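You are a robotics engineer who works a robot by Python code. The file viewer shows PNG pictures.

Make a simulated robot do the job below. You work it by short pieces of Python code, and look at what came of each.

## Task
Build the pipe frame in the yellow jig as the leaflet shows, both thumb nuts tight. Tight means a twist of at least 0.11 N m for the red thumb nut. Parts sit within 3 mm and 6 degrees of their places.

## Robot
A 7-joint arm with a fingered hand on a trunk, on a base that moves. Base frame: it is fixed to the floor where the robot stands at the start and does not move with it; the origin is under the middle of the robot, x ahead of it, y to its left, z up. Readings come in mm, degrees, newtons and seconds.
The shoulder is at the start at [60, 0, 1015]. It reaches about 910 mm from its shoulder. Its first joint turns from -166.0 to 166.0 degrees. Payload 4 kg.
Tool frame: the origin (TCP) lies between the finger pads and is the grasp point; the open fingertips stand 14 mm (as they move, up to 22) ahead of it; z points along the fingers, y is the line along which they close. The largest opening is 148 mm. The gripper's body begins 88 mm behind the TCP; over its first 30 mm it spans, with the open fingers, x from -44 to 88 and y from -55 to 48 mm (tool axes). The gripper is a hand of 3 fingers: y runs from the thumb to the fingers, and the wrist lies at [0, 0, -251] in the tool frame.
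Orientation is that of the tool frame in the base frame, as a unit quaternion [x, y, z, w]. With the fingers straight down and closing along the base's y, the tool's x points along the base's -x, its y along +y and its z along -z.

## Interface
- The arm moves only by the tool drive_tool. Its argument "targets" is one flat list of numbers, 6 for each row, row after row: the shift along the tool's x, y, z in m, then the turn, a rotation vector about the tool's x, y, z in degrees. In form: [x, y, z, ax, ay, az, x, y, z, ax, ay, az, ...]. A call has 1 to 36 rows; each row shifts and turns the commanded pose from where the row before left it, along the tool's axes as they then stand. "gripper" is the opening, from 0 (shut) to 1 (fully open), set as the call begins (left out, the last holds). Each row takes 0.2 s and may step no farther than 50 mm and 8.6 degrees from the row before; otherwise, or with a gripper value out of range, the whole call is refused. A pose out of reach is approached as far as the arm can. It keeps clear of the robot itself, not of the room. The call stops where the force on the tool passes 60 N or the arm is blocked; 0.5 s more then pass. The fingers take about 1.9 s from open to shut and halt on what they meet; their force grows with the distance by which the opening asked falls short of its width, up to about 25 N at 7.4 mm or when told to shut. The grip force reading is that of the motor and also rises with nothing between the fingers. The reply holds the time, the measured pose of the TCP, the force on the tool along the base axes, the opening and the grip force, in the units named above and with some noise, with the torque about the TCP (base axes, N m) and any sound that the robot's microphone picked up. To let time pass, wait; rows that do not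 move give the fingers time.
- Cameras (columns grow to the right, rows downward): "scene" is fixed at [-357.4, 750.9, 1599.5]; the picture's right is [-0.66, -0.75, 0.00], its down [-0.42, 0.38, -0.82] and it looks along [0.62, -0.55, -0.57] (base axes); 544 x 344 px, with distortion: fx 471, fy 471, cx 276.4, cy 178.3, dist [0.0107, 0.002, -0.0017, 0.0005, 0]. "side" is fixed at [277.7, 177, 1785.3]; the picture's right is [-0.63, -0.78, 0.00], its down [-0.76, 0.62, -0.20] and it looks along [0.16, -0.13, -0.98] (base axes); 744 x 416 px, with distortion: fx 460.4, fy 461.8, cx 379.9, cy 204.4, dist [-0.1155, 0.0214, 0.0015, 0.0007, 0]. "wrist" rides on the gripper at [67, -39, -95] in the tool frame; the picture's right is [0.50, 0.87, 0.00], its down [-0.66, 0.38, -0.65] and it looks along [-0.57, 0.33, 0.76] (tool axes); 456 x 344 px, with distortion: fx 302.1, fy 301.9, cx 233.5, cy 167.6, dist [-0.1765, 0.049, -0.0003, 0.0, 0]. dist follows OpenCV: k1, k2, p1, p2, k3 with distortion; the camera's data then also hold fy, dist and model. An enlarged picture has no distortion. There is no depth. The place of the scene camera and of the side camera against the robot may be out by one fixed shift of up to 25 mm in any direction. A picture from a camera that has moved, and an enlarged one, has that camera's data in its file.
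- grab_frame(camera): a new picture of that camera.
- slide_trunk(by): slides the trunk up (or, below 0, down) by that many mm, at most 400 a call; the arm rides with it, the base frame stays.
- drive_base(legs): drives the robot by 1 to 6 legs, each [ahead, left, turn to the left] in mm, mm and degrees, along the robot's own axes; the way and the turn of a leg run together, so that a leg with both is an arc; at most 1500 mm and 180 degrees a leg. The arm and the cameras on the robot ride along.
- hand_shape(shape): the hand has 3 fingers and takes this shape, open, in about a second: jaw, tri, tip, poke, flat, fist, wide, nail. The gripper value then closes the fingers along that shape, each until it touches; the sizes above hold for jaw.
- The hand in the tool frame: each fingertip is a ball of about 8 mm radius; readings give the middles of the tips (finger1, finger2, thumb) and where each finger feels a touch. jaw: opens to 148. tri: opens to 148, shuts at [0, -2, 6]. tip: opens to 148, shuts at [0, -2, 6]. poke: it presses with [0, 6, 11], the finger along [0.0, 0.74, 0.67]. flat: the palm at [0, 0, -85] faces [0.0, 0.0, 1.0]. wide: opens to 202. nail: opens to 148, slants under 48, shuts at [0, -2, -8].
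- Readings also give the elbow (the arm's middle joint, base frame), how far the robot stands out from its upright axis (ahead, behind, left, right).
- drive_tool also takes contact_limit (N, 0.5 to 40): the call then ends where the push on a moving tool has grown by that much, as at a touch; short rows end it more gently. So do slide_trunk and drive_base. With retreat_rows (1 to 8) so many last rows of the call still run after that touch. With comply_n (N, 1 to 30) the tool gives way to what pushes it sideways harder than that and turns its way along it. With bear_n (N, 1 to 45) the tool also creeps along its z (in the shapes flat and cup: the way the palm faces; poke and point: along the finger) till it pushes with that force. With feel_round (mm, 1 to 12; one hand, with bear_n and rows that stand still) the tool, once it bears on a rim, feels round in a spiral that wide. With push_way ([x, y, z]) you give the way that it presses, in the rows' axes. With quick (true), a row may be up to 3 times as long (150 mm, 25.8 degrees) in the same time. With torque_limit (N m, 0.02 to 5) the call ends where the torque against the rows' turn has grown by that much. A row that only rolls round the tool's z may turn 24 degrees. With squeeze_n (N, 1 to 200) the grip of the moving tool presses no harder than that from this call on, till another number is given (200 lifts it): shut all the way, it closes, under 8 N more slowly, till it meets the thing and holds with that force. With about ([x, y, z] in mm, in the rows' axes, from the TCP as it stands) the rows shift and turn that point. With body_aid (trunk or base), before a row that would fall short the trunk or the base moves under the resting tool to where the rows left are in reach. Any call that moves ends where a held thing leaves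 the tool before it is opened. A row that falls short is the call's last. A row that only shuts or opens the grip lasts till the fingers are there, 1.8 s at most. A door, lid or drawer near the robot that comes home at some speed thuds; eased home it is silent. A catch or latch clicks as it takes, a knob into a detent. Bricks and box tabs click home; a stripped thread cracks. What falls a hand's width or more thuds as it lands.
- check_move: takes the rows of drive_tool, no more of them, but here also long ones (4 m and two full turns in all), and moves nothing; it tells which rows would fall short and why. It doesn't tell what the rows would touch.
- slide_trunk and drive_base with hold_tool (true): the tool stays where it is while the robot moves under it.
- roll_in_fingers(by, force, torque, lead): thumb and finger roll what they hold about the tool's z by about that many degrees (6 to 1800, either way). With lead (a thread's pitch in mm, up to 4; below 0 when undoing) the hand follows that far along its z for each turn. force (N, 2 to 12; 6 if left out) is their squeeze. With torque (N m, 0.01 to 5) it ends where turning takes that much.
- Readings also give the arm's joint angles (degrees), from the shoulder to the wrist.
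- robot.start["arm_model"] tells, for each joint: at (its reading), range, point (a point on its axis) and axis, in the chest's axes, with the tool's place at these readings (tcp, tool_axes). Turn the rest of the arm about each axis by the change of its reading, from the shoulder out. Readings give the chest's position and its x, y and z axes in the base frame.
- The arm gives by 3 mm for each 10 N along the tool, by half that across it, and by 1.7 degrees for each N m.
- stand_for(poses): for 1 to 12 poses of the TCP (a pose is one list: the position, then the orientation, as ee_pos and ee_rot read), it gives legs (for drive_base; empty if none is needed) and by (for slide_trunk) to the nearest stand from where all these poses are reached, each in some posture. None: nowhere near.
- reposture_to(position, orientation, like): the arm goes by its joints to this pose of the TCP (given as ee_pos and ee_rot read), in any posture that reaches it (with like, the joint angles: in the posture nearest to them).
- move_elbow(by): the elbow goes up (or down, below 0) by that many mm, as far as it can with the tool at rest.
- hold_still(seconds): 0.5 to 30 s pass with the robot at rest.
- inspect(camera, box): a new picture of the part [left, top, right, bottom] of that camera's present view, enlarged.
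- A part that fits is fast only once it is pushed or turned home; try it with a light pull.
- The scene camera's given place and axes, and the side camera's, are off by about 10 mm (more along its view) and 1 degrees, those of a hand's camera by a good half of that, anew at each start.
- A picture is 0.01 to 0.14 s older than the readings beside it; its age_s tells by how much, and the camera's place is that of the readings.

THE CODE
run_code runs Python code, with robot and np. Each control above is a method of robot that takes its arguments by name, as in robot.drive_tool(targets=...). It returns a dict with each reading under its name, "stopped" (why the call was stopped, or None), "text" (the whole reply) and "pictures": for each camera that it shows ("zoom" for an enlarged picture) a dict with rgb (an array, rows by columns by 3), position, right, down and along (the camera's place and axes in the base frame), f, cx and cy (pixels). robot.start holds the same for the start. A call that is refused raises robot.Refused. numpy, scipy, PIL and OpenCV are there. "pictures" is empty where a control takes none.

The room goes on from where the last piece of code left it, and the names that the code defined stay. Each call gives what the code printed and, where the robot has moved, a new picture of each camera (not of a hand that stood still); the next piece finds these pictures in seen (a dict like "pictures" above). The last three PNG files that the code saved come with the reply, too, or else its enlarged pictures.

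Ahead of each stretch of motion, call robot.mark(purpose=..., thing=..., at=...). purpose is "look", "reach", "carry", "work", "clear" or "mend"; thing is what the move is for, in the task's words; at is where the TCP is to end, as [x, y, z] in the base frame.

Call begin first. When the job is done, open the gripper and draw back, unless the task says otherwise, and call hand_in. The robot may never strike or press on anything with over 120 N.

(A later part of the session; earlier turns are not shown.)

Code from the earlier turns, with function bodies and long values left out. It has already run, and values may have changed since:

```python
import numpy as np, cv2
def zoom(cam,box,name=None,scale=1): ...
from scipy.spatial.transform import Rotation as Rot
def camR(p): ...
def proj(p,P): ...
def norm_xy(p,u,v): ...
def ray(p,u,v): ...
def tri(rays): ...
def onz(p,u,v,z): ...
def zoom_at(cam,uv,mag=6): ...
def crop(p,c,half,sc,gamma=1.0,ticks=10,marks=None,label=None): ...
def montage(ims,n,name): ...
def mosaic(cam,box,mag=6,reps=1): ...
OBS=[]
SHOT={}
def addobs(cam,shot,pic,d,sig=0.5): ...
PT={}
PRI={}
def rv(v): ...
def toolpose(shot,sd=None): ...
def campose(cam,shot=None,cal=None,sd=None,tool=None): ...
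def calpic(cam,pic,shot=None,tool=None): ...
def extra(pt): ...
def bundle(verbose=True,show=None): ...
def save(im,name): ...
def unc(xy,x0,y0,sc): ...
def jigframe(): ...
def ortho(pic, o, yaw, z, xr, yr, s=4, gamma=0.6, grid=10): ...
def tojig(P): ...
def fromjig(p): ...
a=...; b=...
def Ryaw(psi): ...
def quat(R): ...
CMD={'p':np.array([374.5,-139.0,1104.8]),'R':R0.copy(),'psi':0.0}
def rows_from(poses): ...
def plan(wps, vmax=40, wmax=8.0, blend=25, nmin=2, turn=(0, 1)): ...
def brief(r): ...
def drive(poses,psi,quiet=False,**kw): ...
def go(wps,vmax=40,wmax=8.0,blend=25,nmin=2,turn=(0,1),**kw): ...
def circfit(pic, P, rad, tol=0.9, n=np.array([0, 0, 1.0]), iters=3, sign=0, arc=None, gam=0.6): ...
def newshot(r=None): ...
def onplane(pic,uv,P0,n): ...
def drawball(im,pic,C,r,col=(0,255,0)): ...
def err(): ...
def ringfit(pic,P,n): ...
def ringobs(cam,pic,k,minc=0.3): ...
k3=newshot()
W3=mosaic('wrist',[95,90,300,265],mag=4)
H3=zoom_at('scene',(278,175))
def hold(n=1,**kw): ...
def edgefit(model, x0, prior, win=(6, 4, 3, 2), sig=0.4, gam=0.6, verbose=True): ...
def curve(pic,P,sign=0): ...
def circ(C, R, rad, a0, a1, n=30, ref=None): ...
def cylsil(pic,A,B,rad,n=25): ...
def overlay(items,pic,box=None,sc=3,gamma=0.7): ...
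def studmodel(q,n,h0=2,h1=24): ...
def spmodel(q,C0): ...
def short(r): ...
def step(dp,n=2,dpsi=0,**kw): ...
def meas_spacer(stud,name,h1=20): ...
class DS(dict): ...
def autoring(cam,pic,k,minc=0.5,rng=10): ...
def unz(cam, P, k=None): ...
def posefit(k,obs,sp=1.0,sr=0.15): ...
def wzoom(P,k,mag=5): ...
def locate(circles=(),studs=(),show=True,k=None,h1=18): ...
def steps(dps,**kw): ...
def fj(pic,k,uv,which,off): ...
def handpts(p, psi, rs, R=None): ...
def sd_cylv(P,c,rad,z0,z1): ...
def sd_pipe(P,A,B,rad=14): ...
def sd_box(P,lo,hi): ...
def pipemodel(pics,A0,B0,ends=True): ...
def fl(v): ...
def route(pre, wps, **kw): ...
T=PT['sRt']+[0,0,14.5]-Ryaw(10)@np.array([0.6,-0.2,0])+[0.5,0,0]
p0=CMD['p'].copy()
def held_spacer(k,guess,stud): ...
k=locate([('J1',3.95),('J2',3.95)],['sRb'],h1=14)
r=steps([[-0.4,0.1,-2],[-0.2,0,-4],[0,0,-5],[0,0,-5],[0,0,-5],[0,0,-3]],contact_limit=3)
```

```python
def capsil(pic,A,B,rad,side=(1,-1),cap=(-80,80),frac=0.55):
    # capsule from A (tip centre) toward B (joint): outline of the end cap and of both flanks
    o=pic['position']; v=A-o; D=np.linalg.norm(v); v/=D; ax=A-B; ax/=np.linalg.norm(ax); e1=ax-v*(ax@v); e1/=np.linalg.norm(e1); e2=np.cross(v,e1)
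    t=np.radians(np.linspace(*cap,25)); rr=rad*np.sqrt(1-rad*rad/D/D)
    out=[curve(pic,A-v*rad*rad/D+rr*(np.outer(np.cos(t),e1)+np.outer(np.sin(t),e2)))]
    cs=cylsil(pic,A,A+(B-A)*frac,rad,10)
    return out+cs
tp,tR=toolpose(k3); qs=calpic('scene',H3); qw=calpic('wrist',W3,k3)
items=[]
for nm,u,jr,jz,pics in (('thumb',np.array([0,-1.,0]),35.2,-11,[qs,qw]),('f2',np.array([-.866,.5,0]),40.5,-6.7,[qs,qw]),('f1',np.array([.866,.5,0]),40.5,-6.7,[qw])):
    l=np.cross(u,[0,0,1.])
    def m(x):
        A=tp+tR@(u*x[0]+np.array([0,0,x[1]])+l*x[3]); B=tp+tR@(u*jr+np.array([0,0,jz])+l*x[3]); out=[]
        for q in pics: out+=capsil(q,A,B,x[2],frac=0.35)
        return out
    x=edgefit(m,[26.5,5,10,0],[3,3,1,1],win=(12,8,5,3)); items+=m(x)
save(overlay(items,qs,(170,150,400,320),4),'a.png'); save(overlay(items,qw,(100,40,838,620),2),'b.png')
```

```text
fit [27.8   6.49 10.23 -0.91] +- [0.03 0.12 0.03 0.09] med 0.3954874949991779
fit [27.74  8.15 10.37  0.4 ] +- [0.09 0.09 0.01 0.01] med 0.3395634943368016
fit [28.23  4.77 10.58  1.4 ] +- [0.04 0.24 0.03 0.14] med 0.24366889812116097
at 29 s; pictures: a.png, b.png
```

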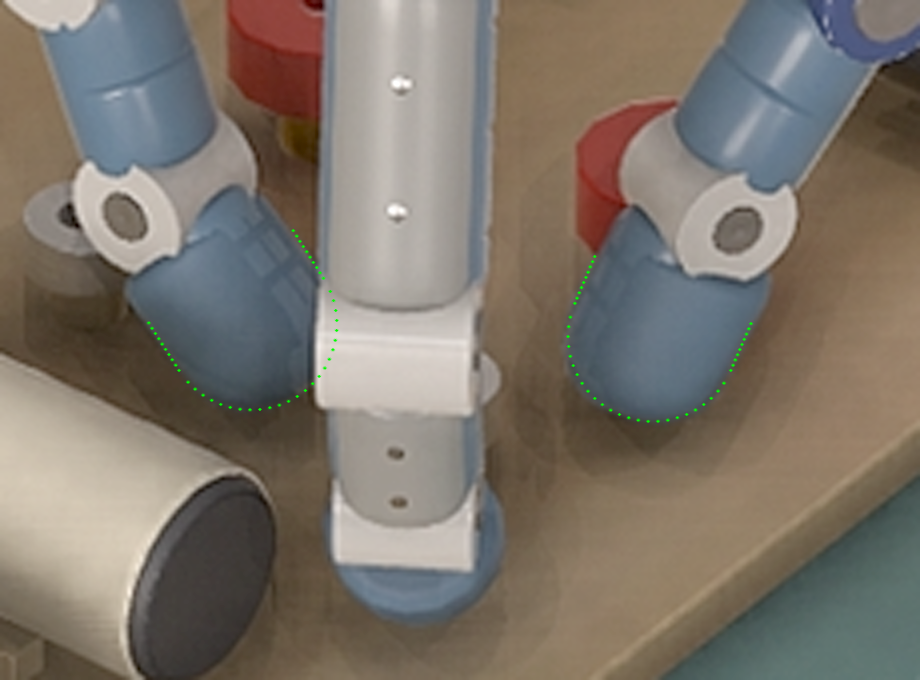

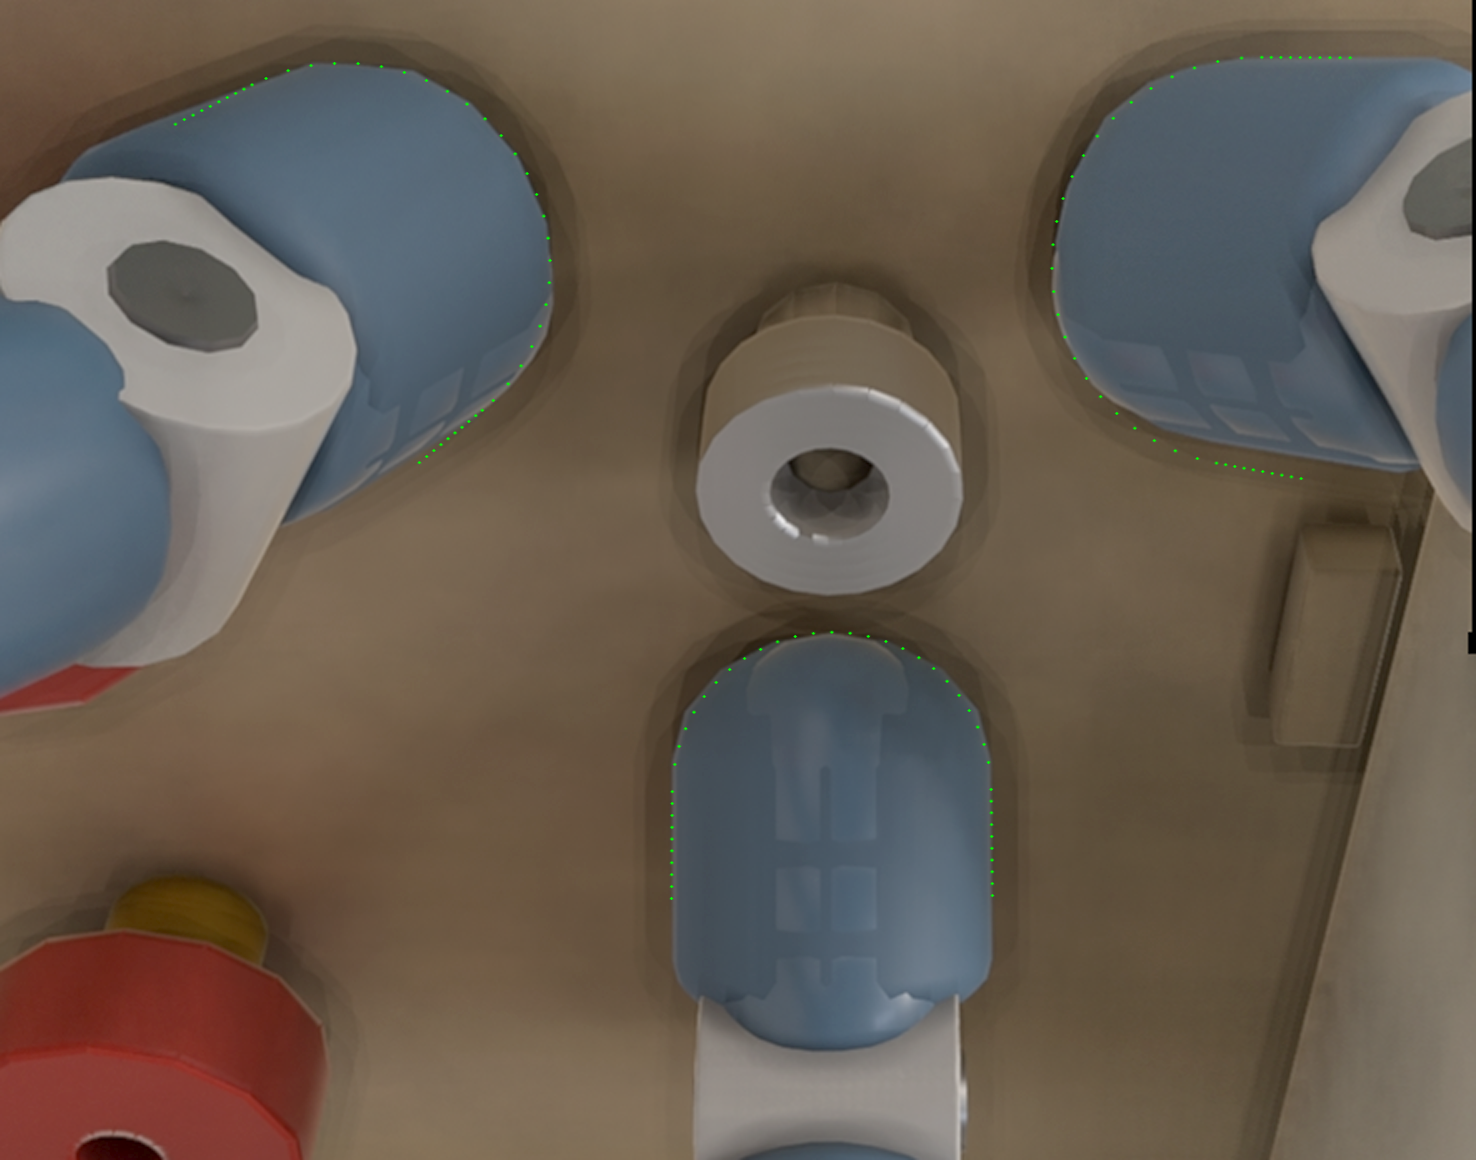

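```python
bundle(1,show=['L1','L2','U1','U2','nutA','sRt','sLt','T4','J4']); JO,JY=jigframe()
def cyaw(n):
    if n[0]=='L': ax=PT[n+'df']+PT[n+'dn']-PT[n+'sf']-PT[n+'sn']; return np.degrees(np.arctan2(-ax[0],ax[1]))
    ax=PT[n+'dn']-PT[n+'sn']; return np.degrees(np.arctan2(-ax[0],ax[1])-np.arctan2(4.7,89))
CY={n:cyaw(n) for n in ('L1','L2','U1','U2')}; print(CY)
for n in ('L1','L2'):
    print(n,{k_:(rv([0,0,-CY[n]])@(PT[n+k_]-PT[n])).round(1).tolist() for k_ in ('sf','sn','df','dn','wf','wn')})
TRAYZ=PT['T4'][2]-0.7; print(TRAYZ, PT['L1'][2]-TRAYZ)
def cpt(n,x,y): P=PT[n]+rv([0,0,CY[n]])@np.array([x,y,0.]); return P
robot.mark(purpose='clear',thing='second spacer',at=fl(CMD['p']+[0,0,55]))
r=steps([[0,0,1.0]],gripper=26/148); r=hold(1,quiet=True) if r['width']<18 else r
T=cpt('L1',0,23); T[2]=TRAYZ+16+22
robot.mark(purpose='reach',thing='first lower clamp half',at=fl(T-[0,0,22]))
p0=CMD['p'].copy()
r=route([[0,0,8],[0,0,22]],[np.r_[p0[:2],875],np.r_[T[:2],875],(T,CY['L1']-180)],vmax=42,blend=30,turn=(0.04,0.93),gripper=26/148)
```

```text
rms 0.3495287811634601
side [-14.49  -7.3  -15.15   0.05   0.17   0.25] +- [1.08 1.08 2.07 0.07 0.06 0.09]
scene [ -7.73  -7.11 -15.12   0.08   0.13   0.02] +- [1.84 1.75 2.02 0.05 0.05 0.09]
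wrist [ 8.61  1.53 -3.35 -0.77  0.43 -0.22] +- [0.32 0.3  1.3  0.08 0.07 0.09]
J4 [363.53 353.91 788.67] +- [0.56 0.58 1.34]
L1 [ 469.65 -117.47  795.58] +- [0.66 0.68 1.37]
L2 [ 546.3  -104.45  795.27] +- [0.67 0.67 1.37]
T4 [392.68 133.11 786.84] +- [0.48 0.48 1.33]
U1 [607.36 -93.18 791.84] +- [0.71 0.68 1.38]
U2 [672.45 -81.23 791.97] +- [0.76 0.7  1.39]
nutA [454.18 -30.05 807.21] +- [0.55 0.56 1.33]
sLt [468.83 399.15 820.31] +- [0.54 0.59 1.36]
sRt [495.47 249.85 820.31] +- [0.49 0.47 1.36]
{'L1': np.float64(10.130102858884356), 'L2': np.float64(14.647641540538718), 'U1': np.float64(10.143493303868382), 'U2': np.float64(13.179720031194133)}
L1 {'sf': [14.9, -46.1, 2.3], 'sn': [-14.9, -46.5, 1.5], 'df': [19.8, 44.0, 2.4], 'dn': [-19.7, 44.1, 3.1], 'wf': [19.8, 19.9, -4.4], 'wn': [-19.5, 18.9, -5.4]}
L2 {'sf': [15.0, -45.9, 2.4], 'sn': [-15.3, -46.4, 2.1], 'df': [19.6, 44.3, 2.5], 'dn': [-19.9, 44.3, 2.5], 'wf': [19.7, 19.9, -4.2], 'wn': [-19.6, 18.7, -5.5]}
786.1447682551654 9.438589161317395
stopped None | pos [495.2, 252.2, 804.4] cmd [494.97 251.55 805.54] | F [0.6, 0.0, 2.1] | w 14.8 g 0.0 | tips [[13.3, 7.5, 5.7], [-12.1, 7.2, 6.4], [0.2, -14.4, 5.1]] touch [None, [-7.7, 3.3, 9.8], [-1.2, -12.2, 9.7]]
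28 rows
stopped None | pos [465.6, -92.8, 823.2] cmd [465.6  -94.83 824.14] | F [0.2, 0.4, 0.0] | w 26.2 g 0.0 | tips [[18.4, 9.8, 5.2], [-17.8, 9.7, 5.7], [-0.5, -21.1, 6.5]] touch None
joints [-27.0, 36.8, -50.7, 113.9, 38.8, 48.0, 33.9]
at 37 s; pictures: scene, wrist, side
```

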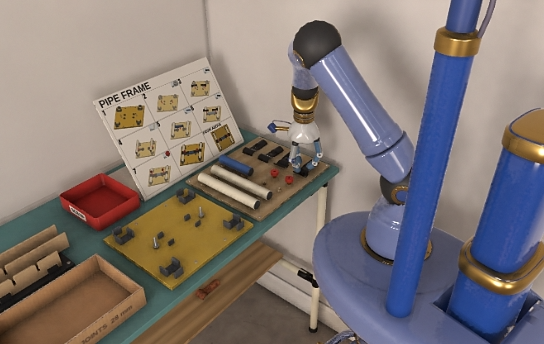

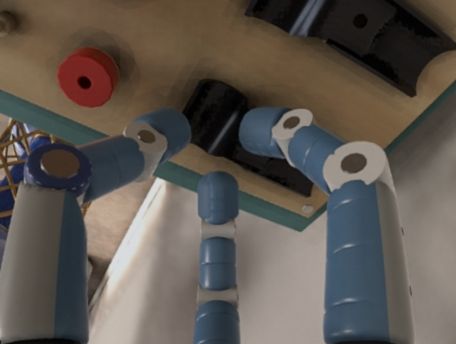

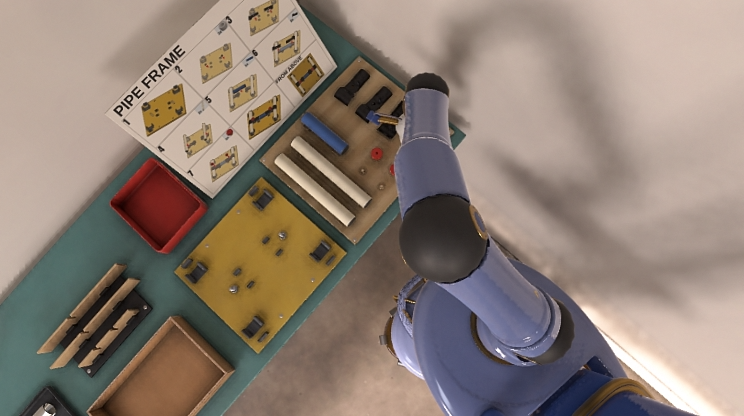

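```python
print(last['elbow'],tojig(last['elbow']))
k=locate([('nutA',2.88),('T2',3.95),('L2',2.95)])
bundle(2,show=['L1','nutA','T2'])
tp,tR=toolpose(k); print('target - tool',cpt('L1',0,23)-tp, np.degrees(Rot.from_matrix(tR@CMD['R'].T).as_rotvec()))
a=zoom_at('scene',(180,226),6)['rgb']; b=zoom_at('scene',(303,165),6)['rgb']
save(cv2.resize(np.vstack([a,b]),None,fx=2,fy=2,interpolation=cv2.INTER_CUBIC),'a.png')
```

```text
[269.8, 73.0, 1272.1] [-253.24 -210.3   483.74]
Traceback (most recent call last):
  File "code46", line 3, in <module>
    k=locate([('nutA',2.88),('T2',3.95),('L2',2.95)])
  File "code34", line 43, in locate
    posefit(k,[o for o in OBS if o[1]==k]) if ro else None
    ~~~~~~~^^^^^^^^^^^^^^^^^^^^^^^^^^^^^^^
  File "code34", line 33, in posefit
    s=least_squares(res,np.zeros(6),loss='soft_l1',f_scale=2); SD[k]=s.x
  File "code34", line 29, in res
    P=PT[o[2]]
      ~~^^^^^^
KeyError: '@r5'
at 37 s; pictures: 249_zoom.png
```

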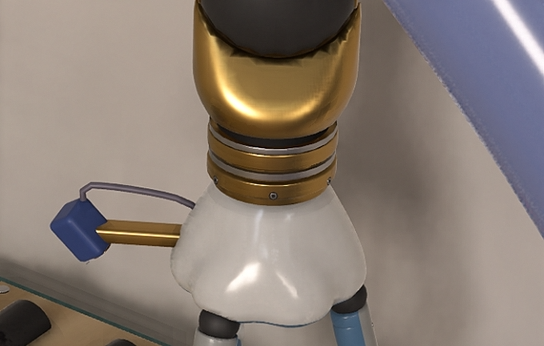

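```python
for j in range(6):
    n='@r%d'%j
    if n not in PT: PT[n]=rv([0,0,-60*(j-2)])@PT['@r2']
for n in ('@r0','@r5'): PRI[n]=(PT[n].copy(),np.array([5.,5,5]))
k=locate([('nutA',2.88),('T2',3.95),('L2',2.95)],k=max(SHOT))
bundle(2,show=['L1','nutA','T2'])
tp,tR=toolpose(k); print('target - tool',cpt('L1',0,23)-tp, np.degrees(Rot.from_matrix(tR@CMD['R'].T).as_rotvec()))
a=zoom_at('scene',(180,226),6)['rgb']; b=zoom_at('scene',(303,165),6)['rgb']
save(cv2.resize(np.vstack([a,b]),None,fx=2,fy=2,interpolation=cv2.INTER_CUBIC),'a.png')
```

```text
pose [466.32 -92.88 824.36] d [ 0.72 -0.08  1.16  0.01  0.05 -0.  ] +- [0.75 0.74 0.59] max res 1.2 vis-cmd [0.72 1.95 0.22]
pose [465.88 -93.18 824.67] d [ 0.28 -0.38  1.47 -0.1   0.09  0.01] +- [0.07 0.07 0.09] max res 1.5 vis-cmd [0.28 1.65 0.52]
rms 0.3461368730495608
side [-14.64  -7.61 -15.34   0.08   0.16   0.24] +- [1.04 1.04 1.96 0.06 0.06 0.08]
scene [ -7.8   -7.22 -15.23   0.1    0.12   0.02] +- [1.76 1.64 1.95 0.05 0.05 0.08]
wrist [ 8.52  1.66 -3.39 -0.78  0.44 -0.21] +- [0.29 0.25 1.25 0.08 0.06 0.08]
shot 0 [ 0.23  0.02 -0.07 -0.05 -0.04 -0.04]
shot 1 [ 0.3   0.14 -0.46  0.06 -0.    0.03]
shot 2 [ 0.54  0.17 -0.25  0.04 -0.06  0.06]
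shot 3 [-0.39  0.55 -0.5   0.04  0.05 -0.01]
shot 4 [-0.27 -0.16 -0.84  0.08  0.02  0.02]
shot 5 [ 0.18 -0.57  1.07  0.09  0.13  0.03]
shot 6 [ 0.01 -0.86  1.    0.02  0.03  0.02]
shot 7 [ 0.33  0.3  -0.28  0.09  0.1   0.03]
shot 8 [-0.89  0.53 -0.44  0.02 -0.01  0.03]
shot 9 [-1.62 -0.7   0.57 -0.07  0.04 -0.02]
shot 10 [ 0.73 -0.17 -0.23  0.02 -0.03 -0.04]
shot 11 [ 0.37  0.9  -0.47 -0.03 -0.07 -0.08]
shot 12 [ 0.3  -0.09  1.28 -0.08  0.08  0.  ]
L1 [ 469.65 -117.32  795.44] +- [0.57 0.58 1.33]
T2 [ 449.36 -184.98  786.77] +- [0.63 0.67 1.3 ]
nutA [454.23 -29.9  807.06] +- [0.47 0.47 1.29]
target - tool [ -0.3   -1.79 -29.04] [ 0.16 -0.02  0.2 ]
at 37 s; pictures: loc.png, a.png
```

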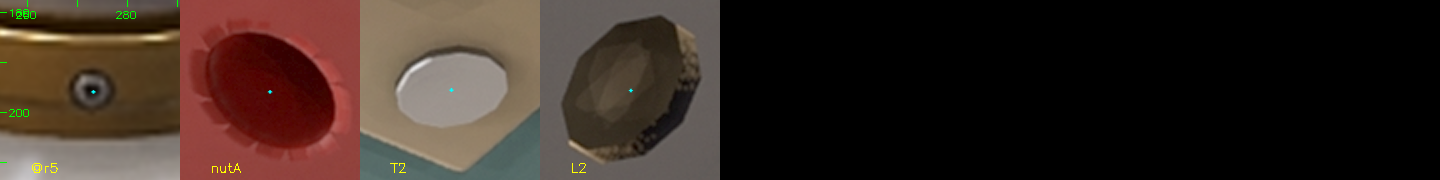

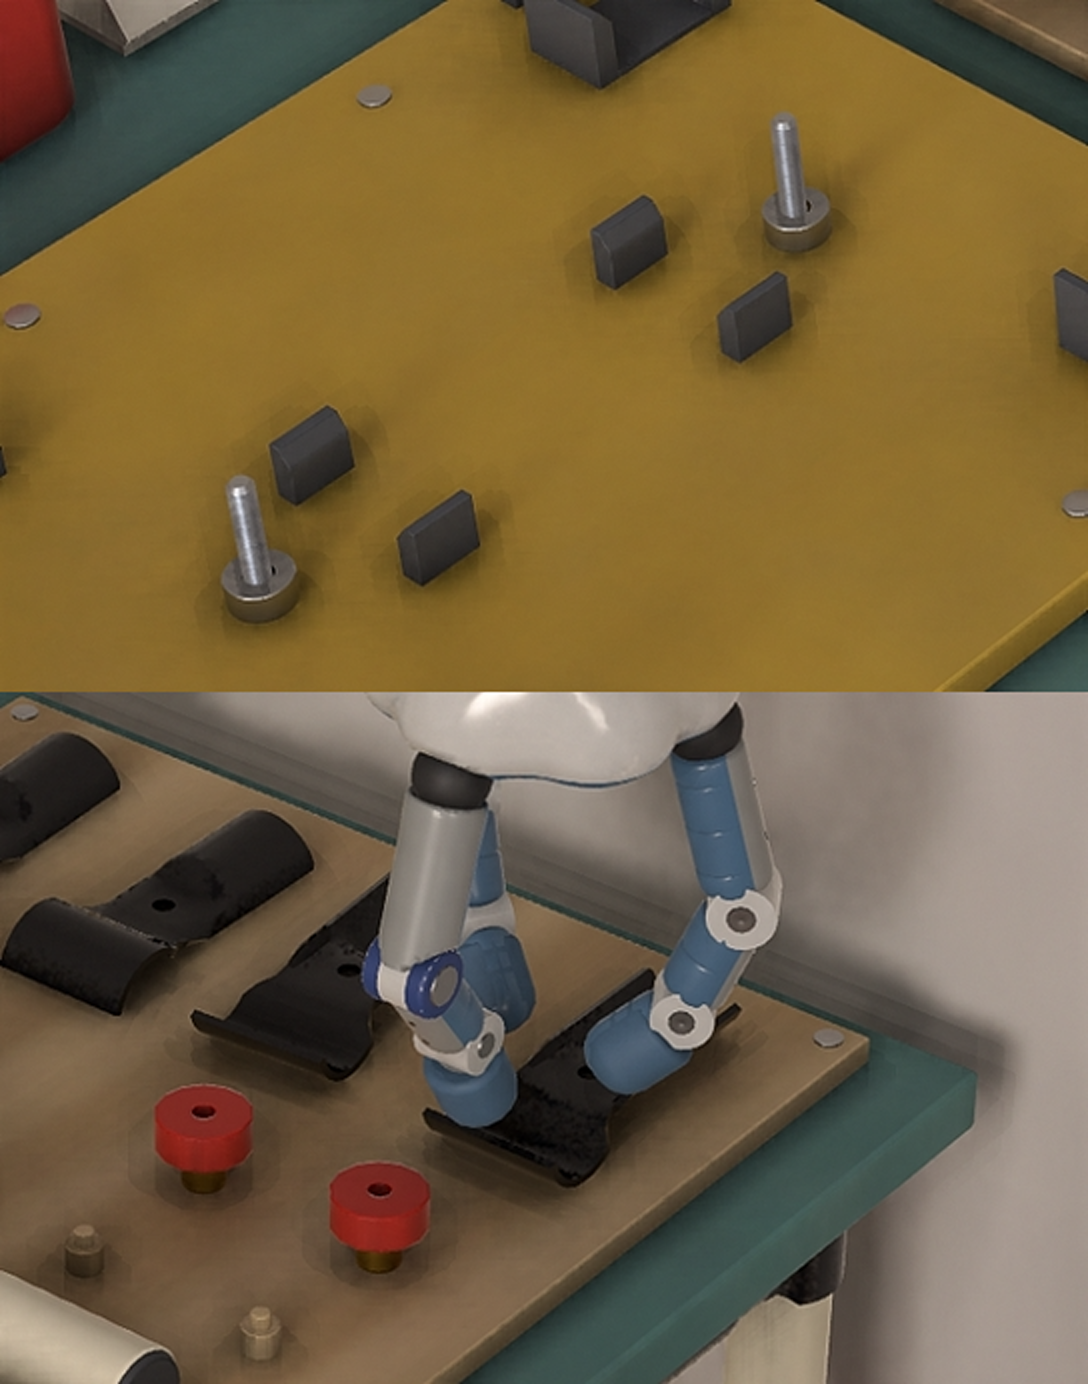

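```python
r=steps([[-0.1,-0.5,-2],[-0.1,-0.5,-3],[0,-0.3,-5],[0,0,-5],[0,0,-4],[0,0,-2],[0,0,-1.2]],gripper=50/148,contact_limit=2.5)
k=locate([('nutA',2.88),('T2',3.95),('L2',2.95),('L1',2.95)])
tp,tR=toolpose(k); print('target - tool',cpt('L1',0,23)-tp,'height',tp[2]-TRAYZ)
b=zoom_at('scene',(300,170),6)['rgb']; save(cv2.resize((255*(b/255.)**0.6).astype(np.uint8),None,fx=2,fy=2,interpolation=cv2.INTER_CUBIC),'a.png')
b=zoom_at('wrist',(225,150),2)['rgb']; save(cv2.resize((255*(b/255.)**0.6).astype(np.uint8),None,fx=2,fy=2,interpolation=cv2.INTER_CUBIC),'b.png')
```

```text
stopped None | pos [465.5, -96.0, 803.1] cmd [465.4  -96.13 801.94] | F [0.1, 0.6, 0.8] | w 49.5 g 0.2 | tips [[27.2, 15.4, 6.2], [-27.6, 17.0, 5.3], [0.4, -33.0, 5.7]] touch [[27.3, 17.1, 15.6], None, None]
pose [465.99 -95.7  803.33] d [ 0.49  0.3   0.23 -0.02  0.03 -0.01] +- [0.71 0.71 0.57] max res 0.5 vis-cmd [0.59 0.43 1.38]
pose [465.91 -95.59 803.56] d [ 0.41  0.41  0.46 -0.1  -0.    0.08] +- [0.05 0.05 0.07] max res 2.2 vis-cmd [0.51 0.54 1.61]
target - tool [-0.3   0.92 -8.11] height 17.410910950302878
at 38 s; pictures: scene, wrist, side, loc.png, a.png, b.png
```

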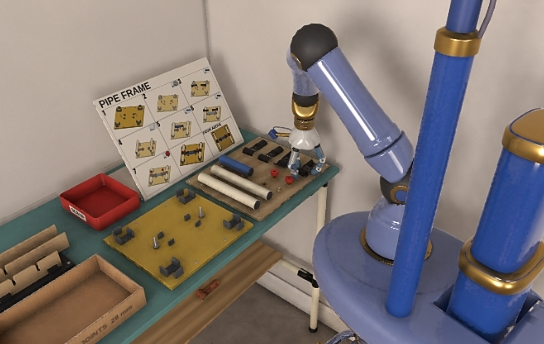

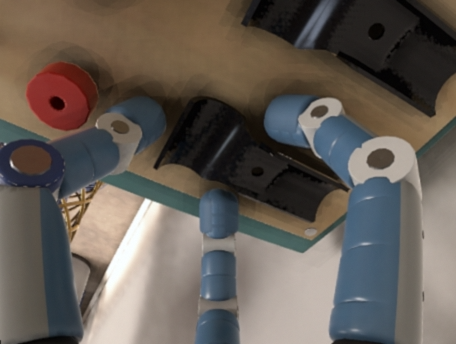

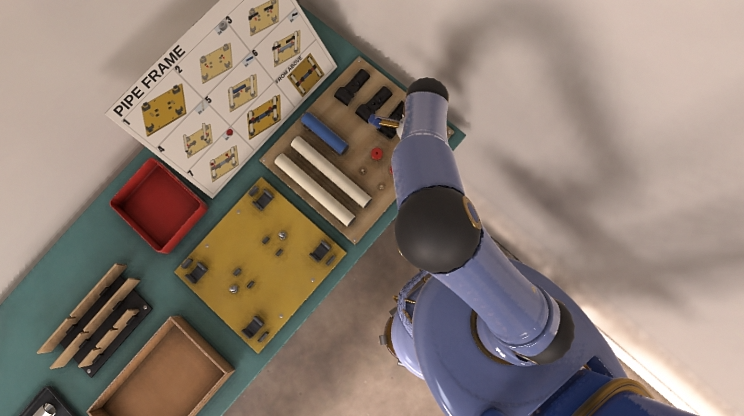

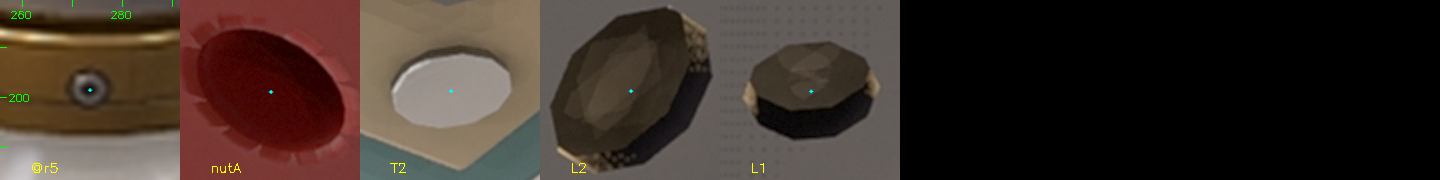

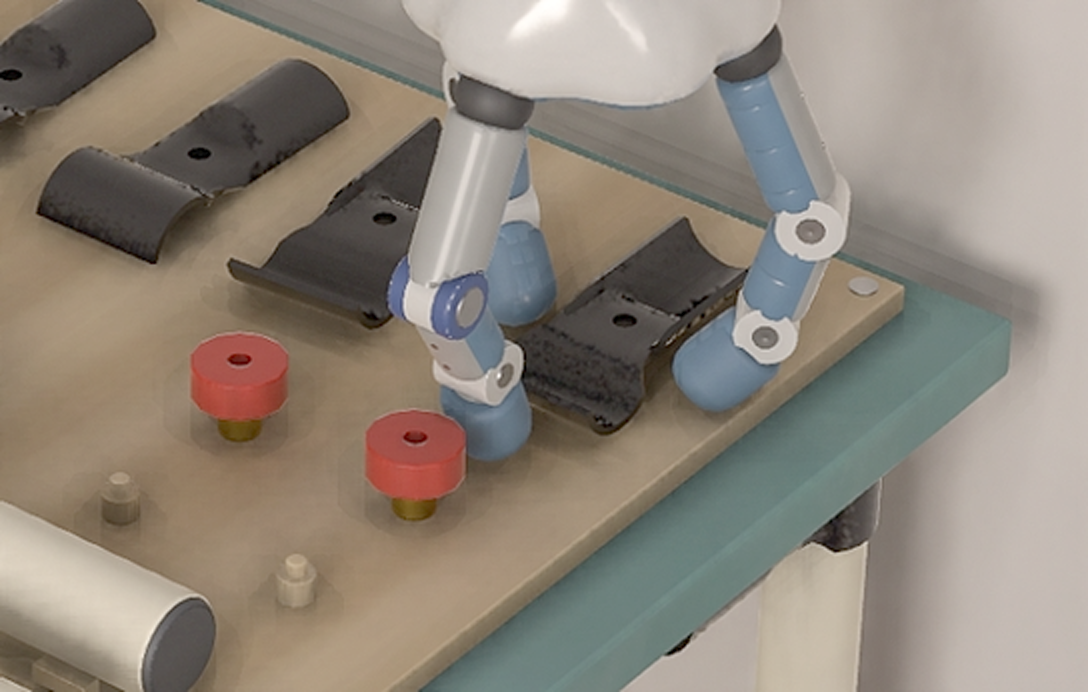

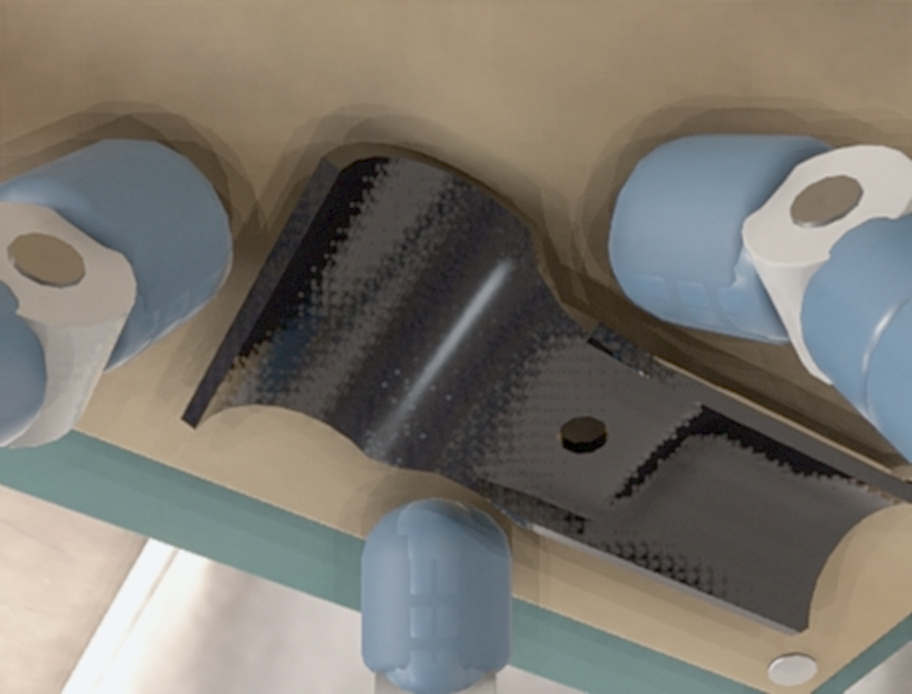

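```python
r=hold(1,gripper=0,squeeze_n=7.5,quiet=True); short(r)
def gam(b,g=0.55,s=2): return cv2.resize((255*(b/255.)**g).astype(np.uint8),None,fx=s,fy=s,interpolation=cv2.INTER_CUBIC)
save(gam(zoom_at('scene',(300,170),6)['rgb']),'a.png'); save(gam(zoom_at('wrist',(245,155),2)['rgb']),'b.png')
```

```text
stopped None | pos [465.4, -96.0, 802.8] cmd [465.4  -96.13 801.94] | F [0.08, 0.24, 0.97] | w 37.1 g 7.1 | tips [[21.1, 13.4, 4.9], [-21.6, 12.5, 5.1], [0.1, -26.0, 6.4]] touch [[18.1, 9.9, 6.1], [-19.0, 9.7, 5.5], [-0.6, -21.1, 3.0]]
at 40 s; pictures: scene, wrist, side, a.png, b.png
```

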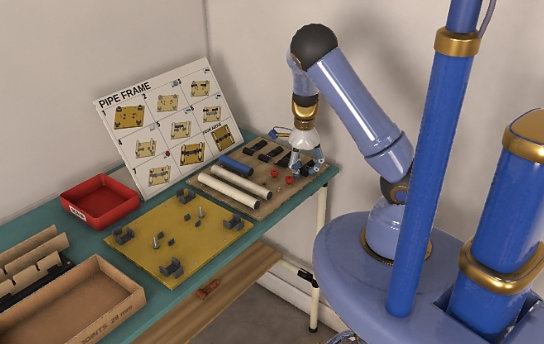

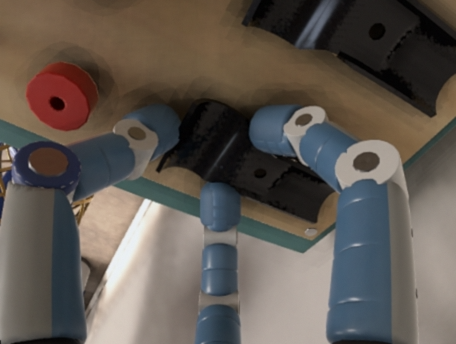

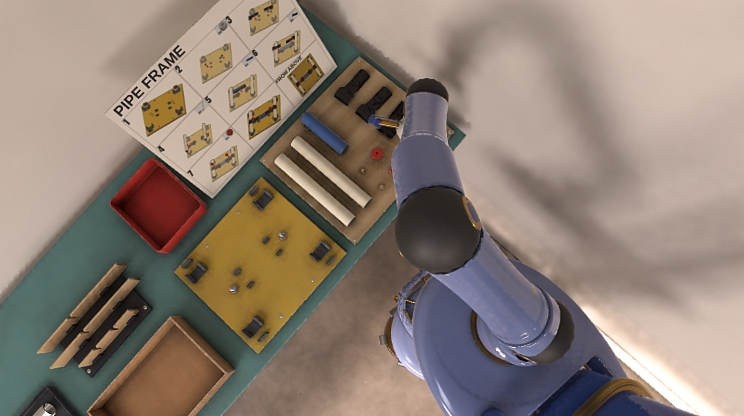

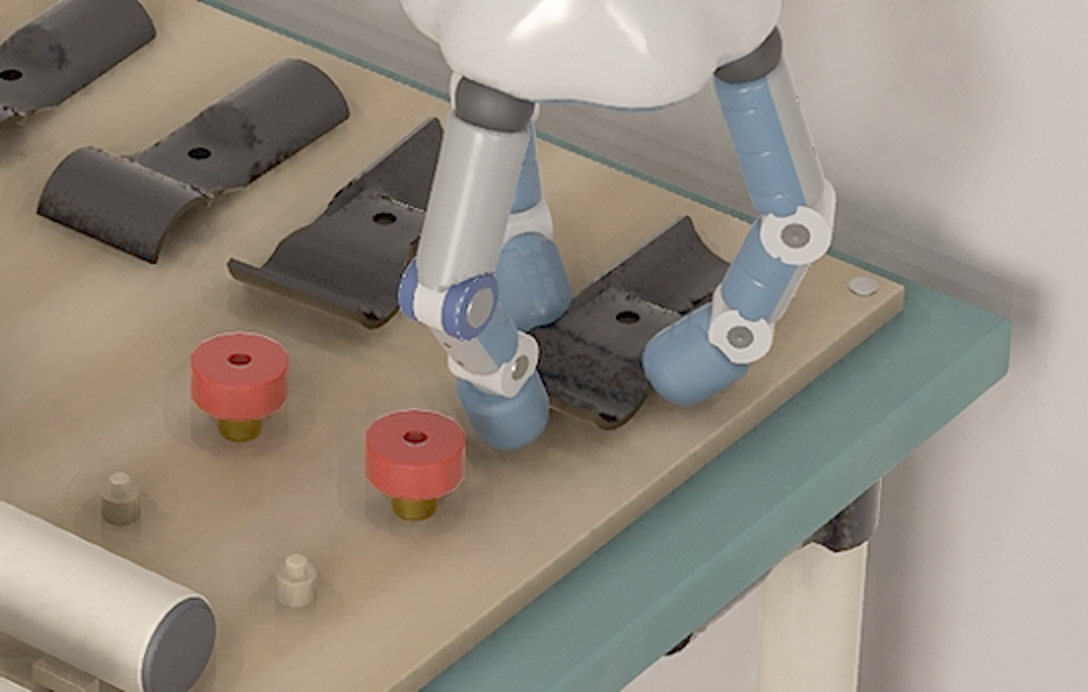

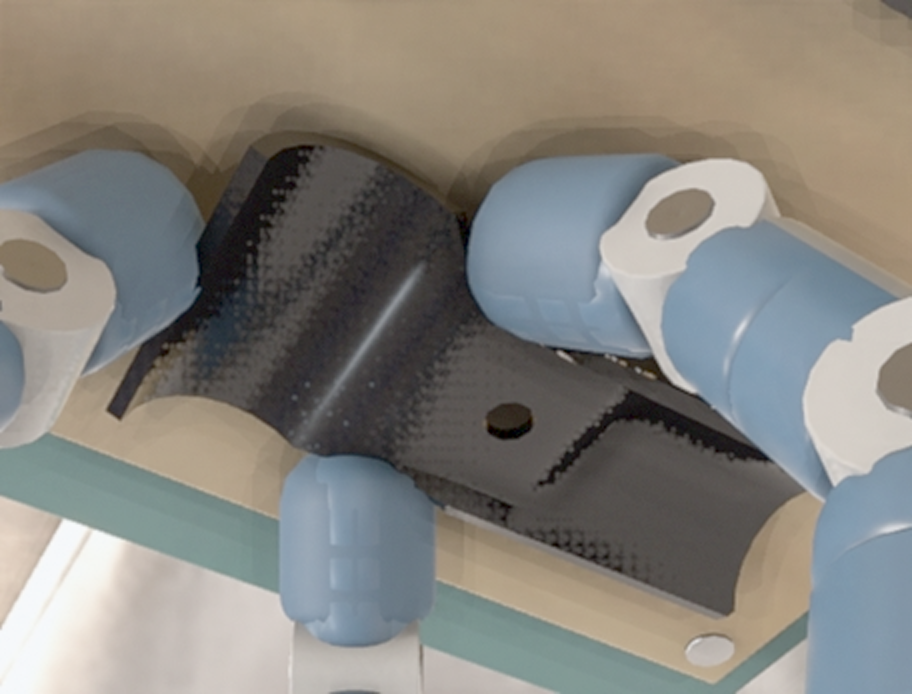

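```python
robot.mark(purpose='carry',thing='first lower clamp half onto the left stud',at=fl(fromjig([0,75.8+24.5,17.5])))
r=steps([[0,0,0],[0,0,3],[0,0,5],[0,0,5]],gripper=0,squeeze_n=13)
save(gam(zoom_at('scene',(300,167),6)['rgb']),'a.png'); Wc=mosaic('wrist',[140,80,350,240],mag=4); save(gam(Wc['rgb'],s=1),'b.png')
```

```text
stopped None | pos [465.6, -96.0, 815.6] cmd [465.4  -96.13 814.94] | F [0.8, -0.6, 0.9] | w 29.1 g 13.1 | tips [[11.3, 2.9, 0.3], [-11.3, 2.9, -1.1], [-0.3, -11.8, 1.1]] touch [[6.7, 4.4, -6.9], [-27.0, 13.4, -26.3], None]
at 41 s; pictures: scene, wrist, side, a.png, b.png
```

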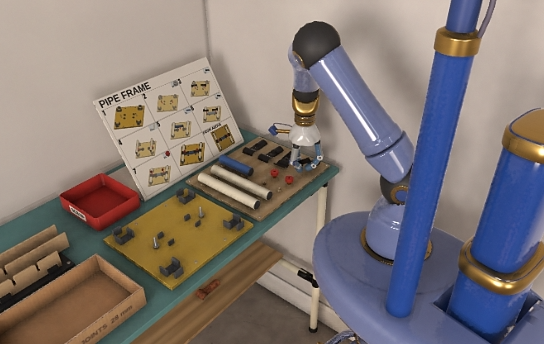

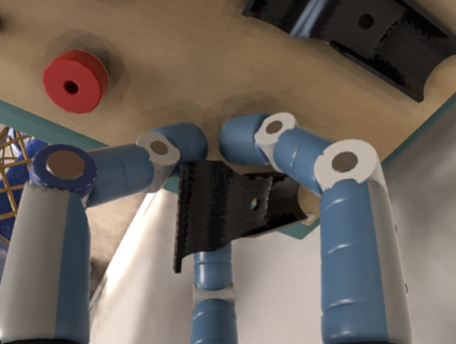

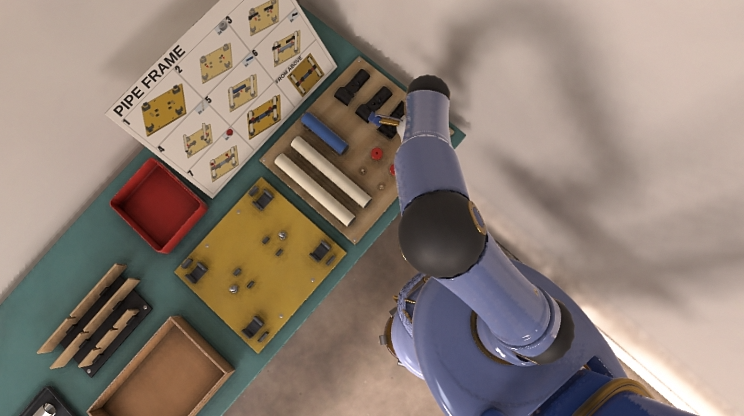

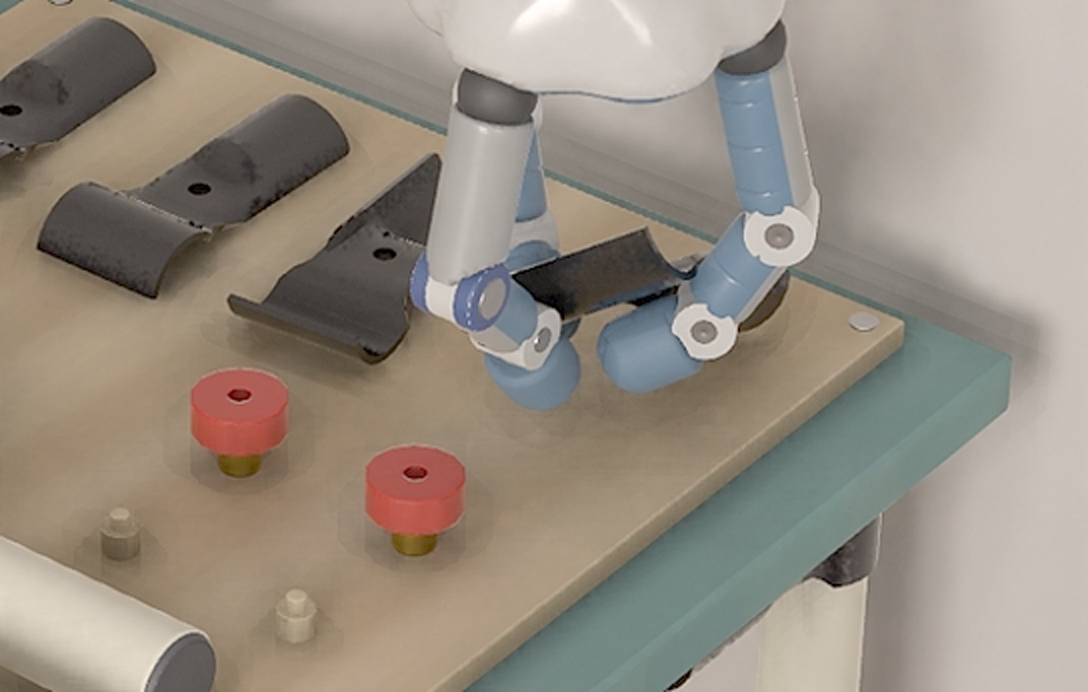

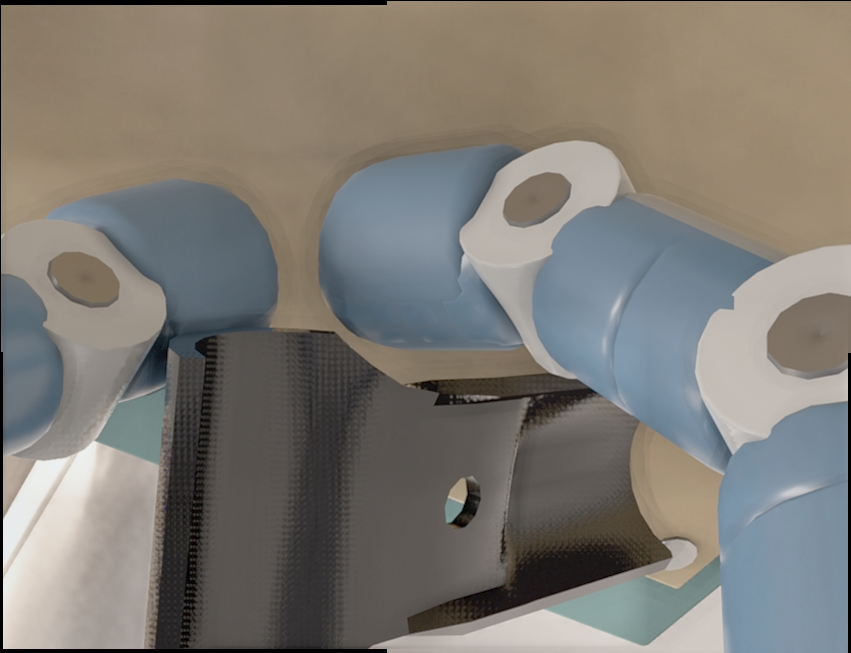

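```python
k=locate([('nutA',2.88),('L2',2.95)],show=False); kM=k
Wm=mosaic('wrist',[130,100,350,300],mag=4); Hm=zoom_at('scene',(305,163),6); Km=zoom_at('side',(420,135),6)
save(crop(Wm,np.array([440,440]),400,1,0.5,ticks=50),'a.png'); save(crop(Hm,np.array([300,160]),130,5,0.5,ticks=10),'b.png'); save(gam(Km['rgb']),'c.png')
print(last['text'])
```

```text
pose [465.47 -95.74 815.08] d [-0.13  0.26 -0.52 -0.02 -0.01 -0.  ] +- [0.7  0.71 0.56] max res 0.5 vis-cmd [0.07 0.39 0.13]
pose [465.2  -95.42 815.47] d [-0.4   0.58 -0.13 -0.04 -0.04  0.07] +- [0.06 0.06 0.11] max res 0.6 vis-cmd [-0.2   0.71  0.53]
t: 40.9
ee_pos: [465.6, -96.0, 815.6]
ee_rot: [0.996, 0.09, 0.001, -0.002]
force: [0.8, -0.6, 0.9]
ft_torque: [0.02, -0.04, 0.01]
width: 29.1
grasp_force: 13.1
shape: tip
fingertips: [[11.3, 2.9, 0.3], [-11.3, 2.9, -1.1], [-0.3, -11.8, 1.1]]
touch: [[6.7, 4.4, -6.9], [-27.0, 13.4, -26.3], -]
joint angles: [-25.7, 37.5, -49.4, 114.3, 39.7, 46.7, 32.8]
elbow: [272.4, 71.6, 1268.0]
joints allow a turn about the tool's z of: [160.0, -290.0]
trunk travel left (down, up): [-450.0, 140.0]
robot x, y, heading: [1.9, 1.6, -0.1]
stands out: [551.0, 350.0, 329.0, 315.0]
chest position: [-0.4, -0.3, 1015.4]
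chest axes: [[1.0, 0.0, -0.0001], [0.0, 1.0, 0.0], [0.0001, 0.0, 1.0]]
at 41 s; pictures: a.png, b.png, c.png
```

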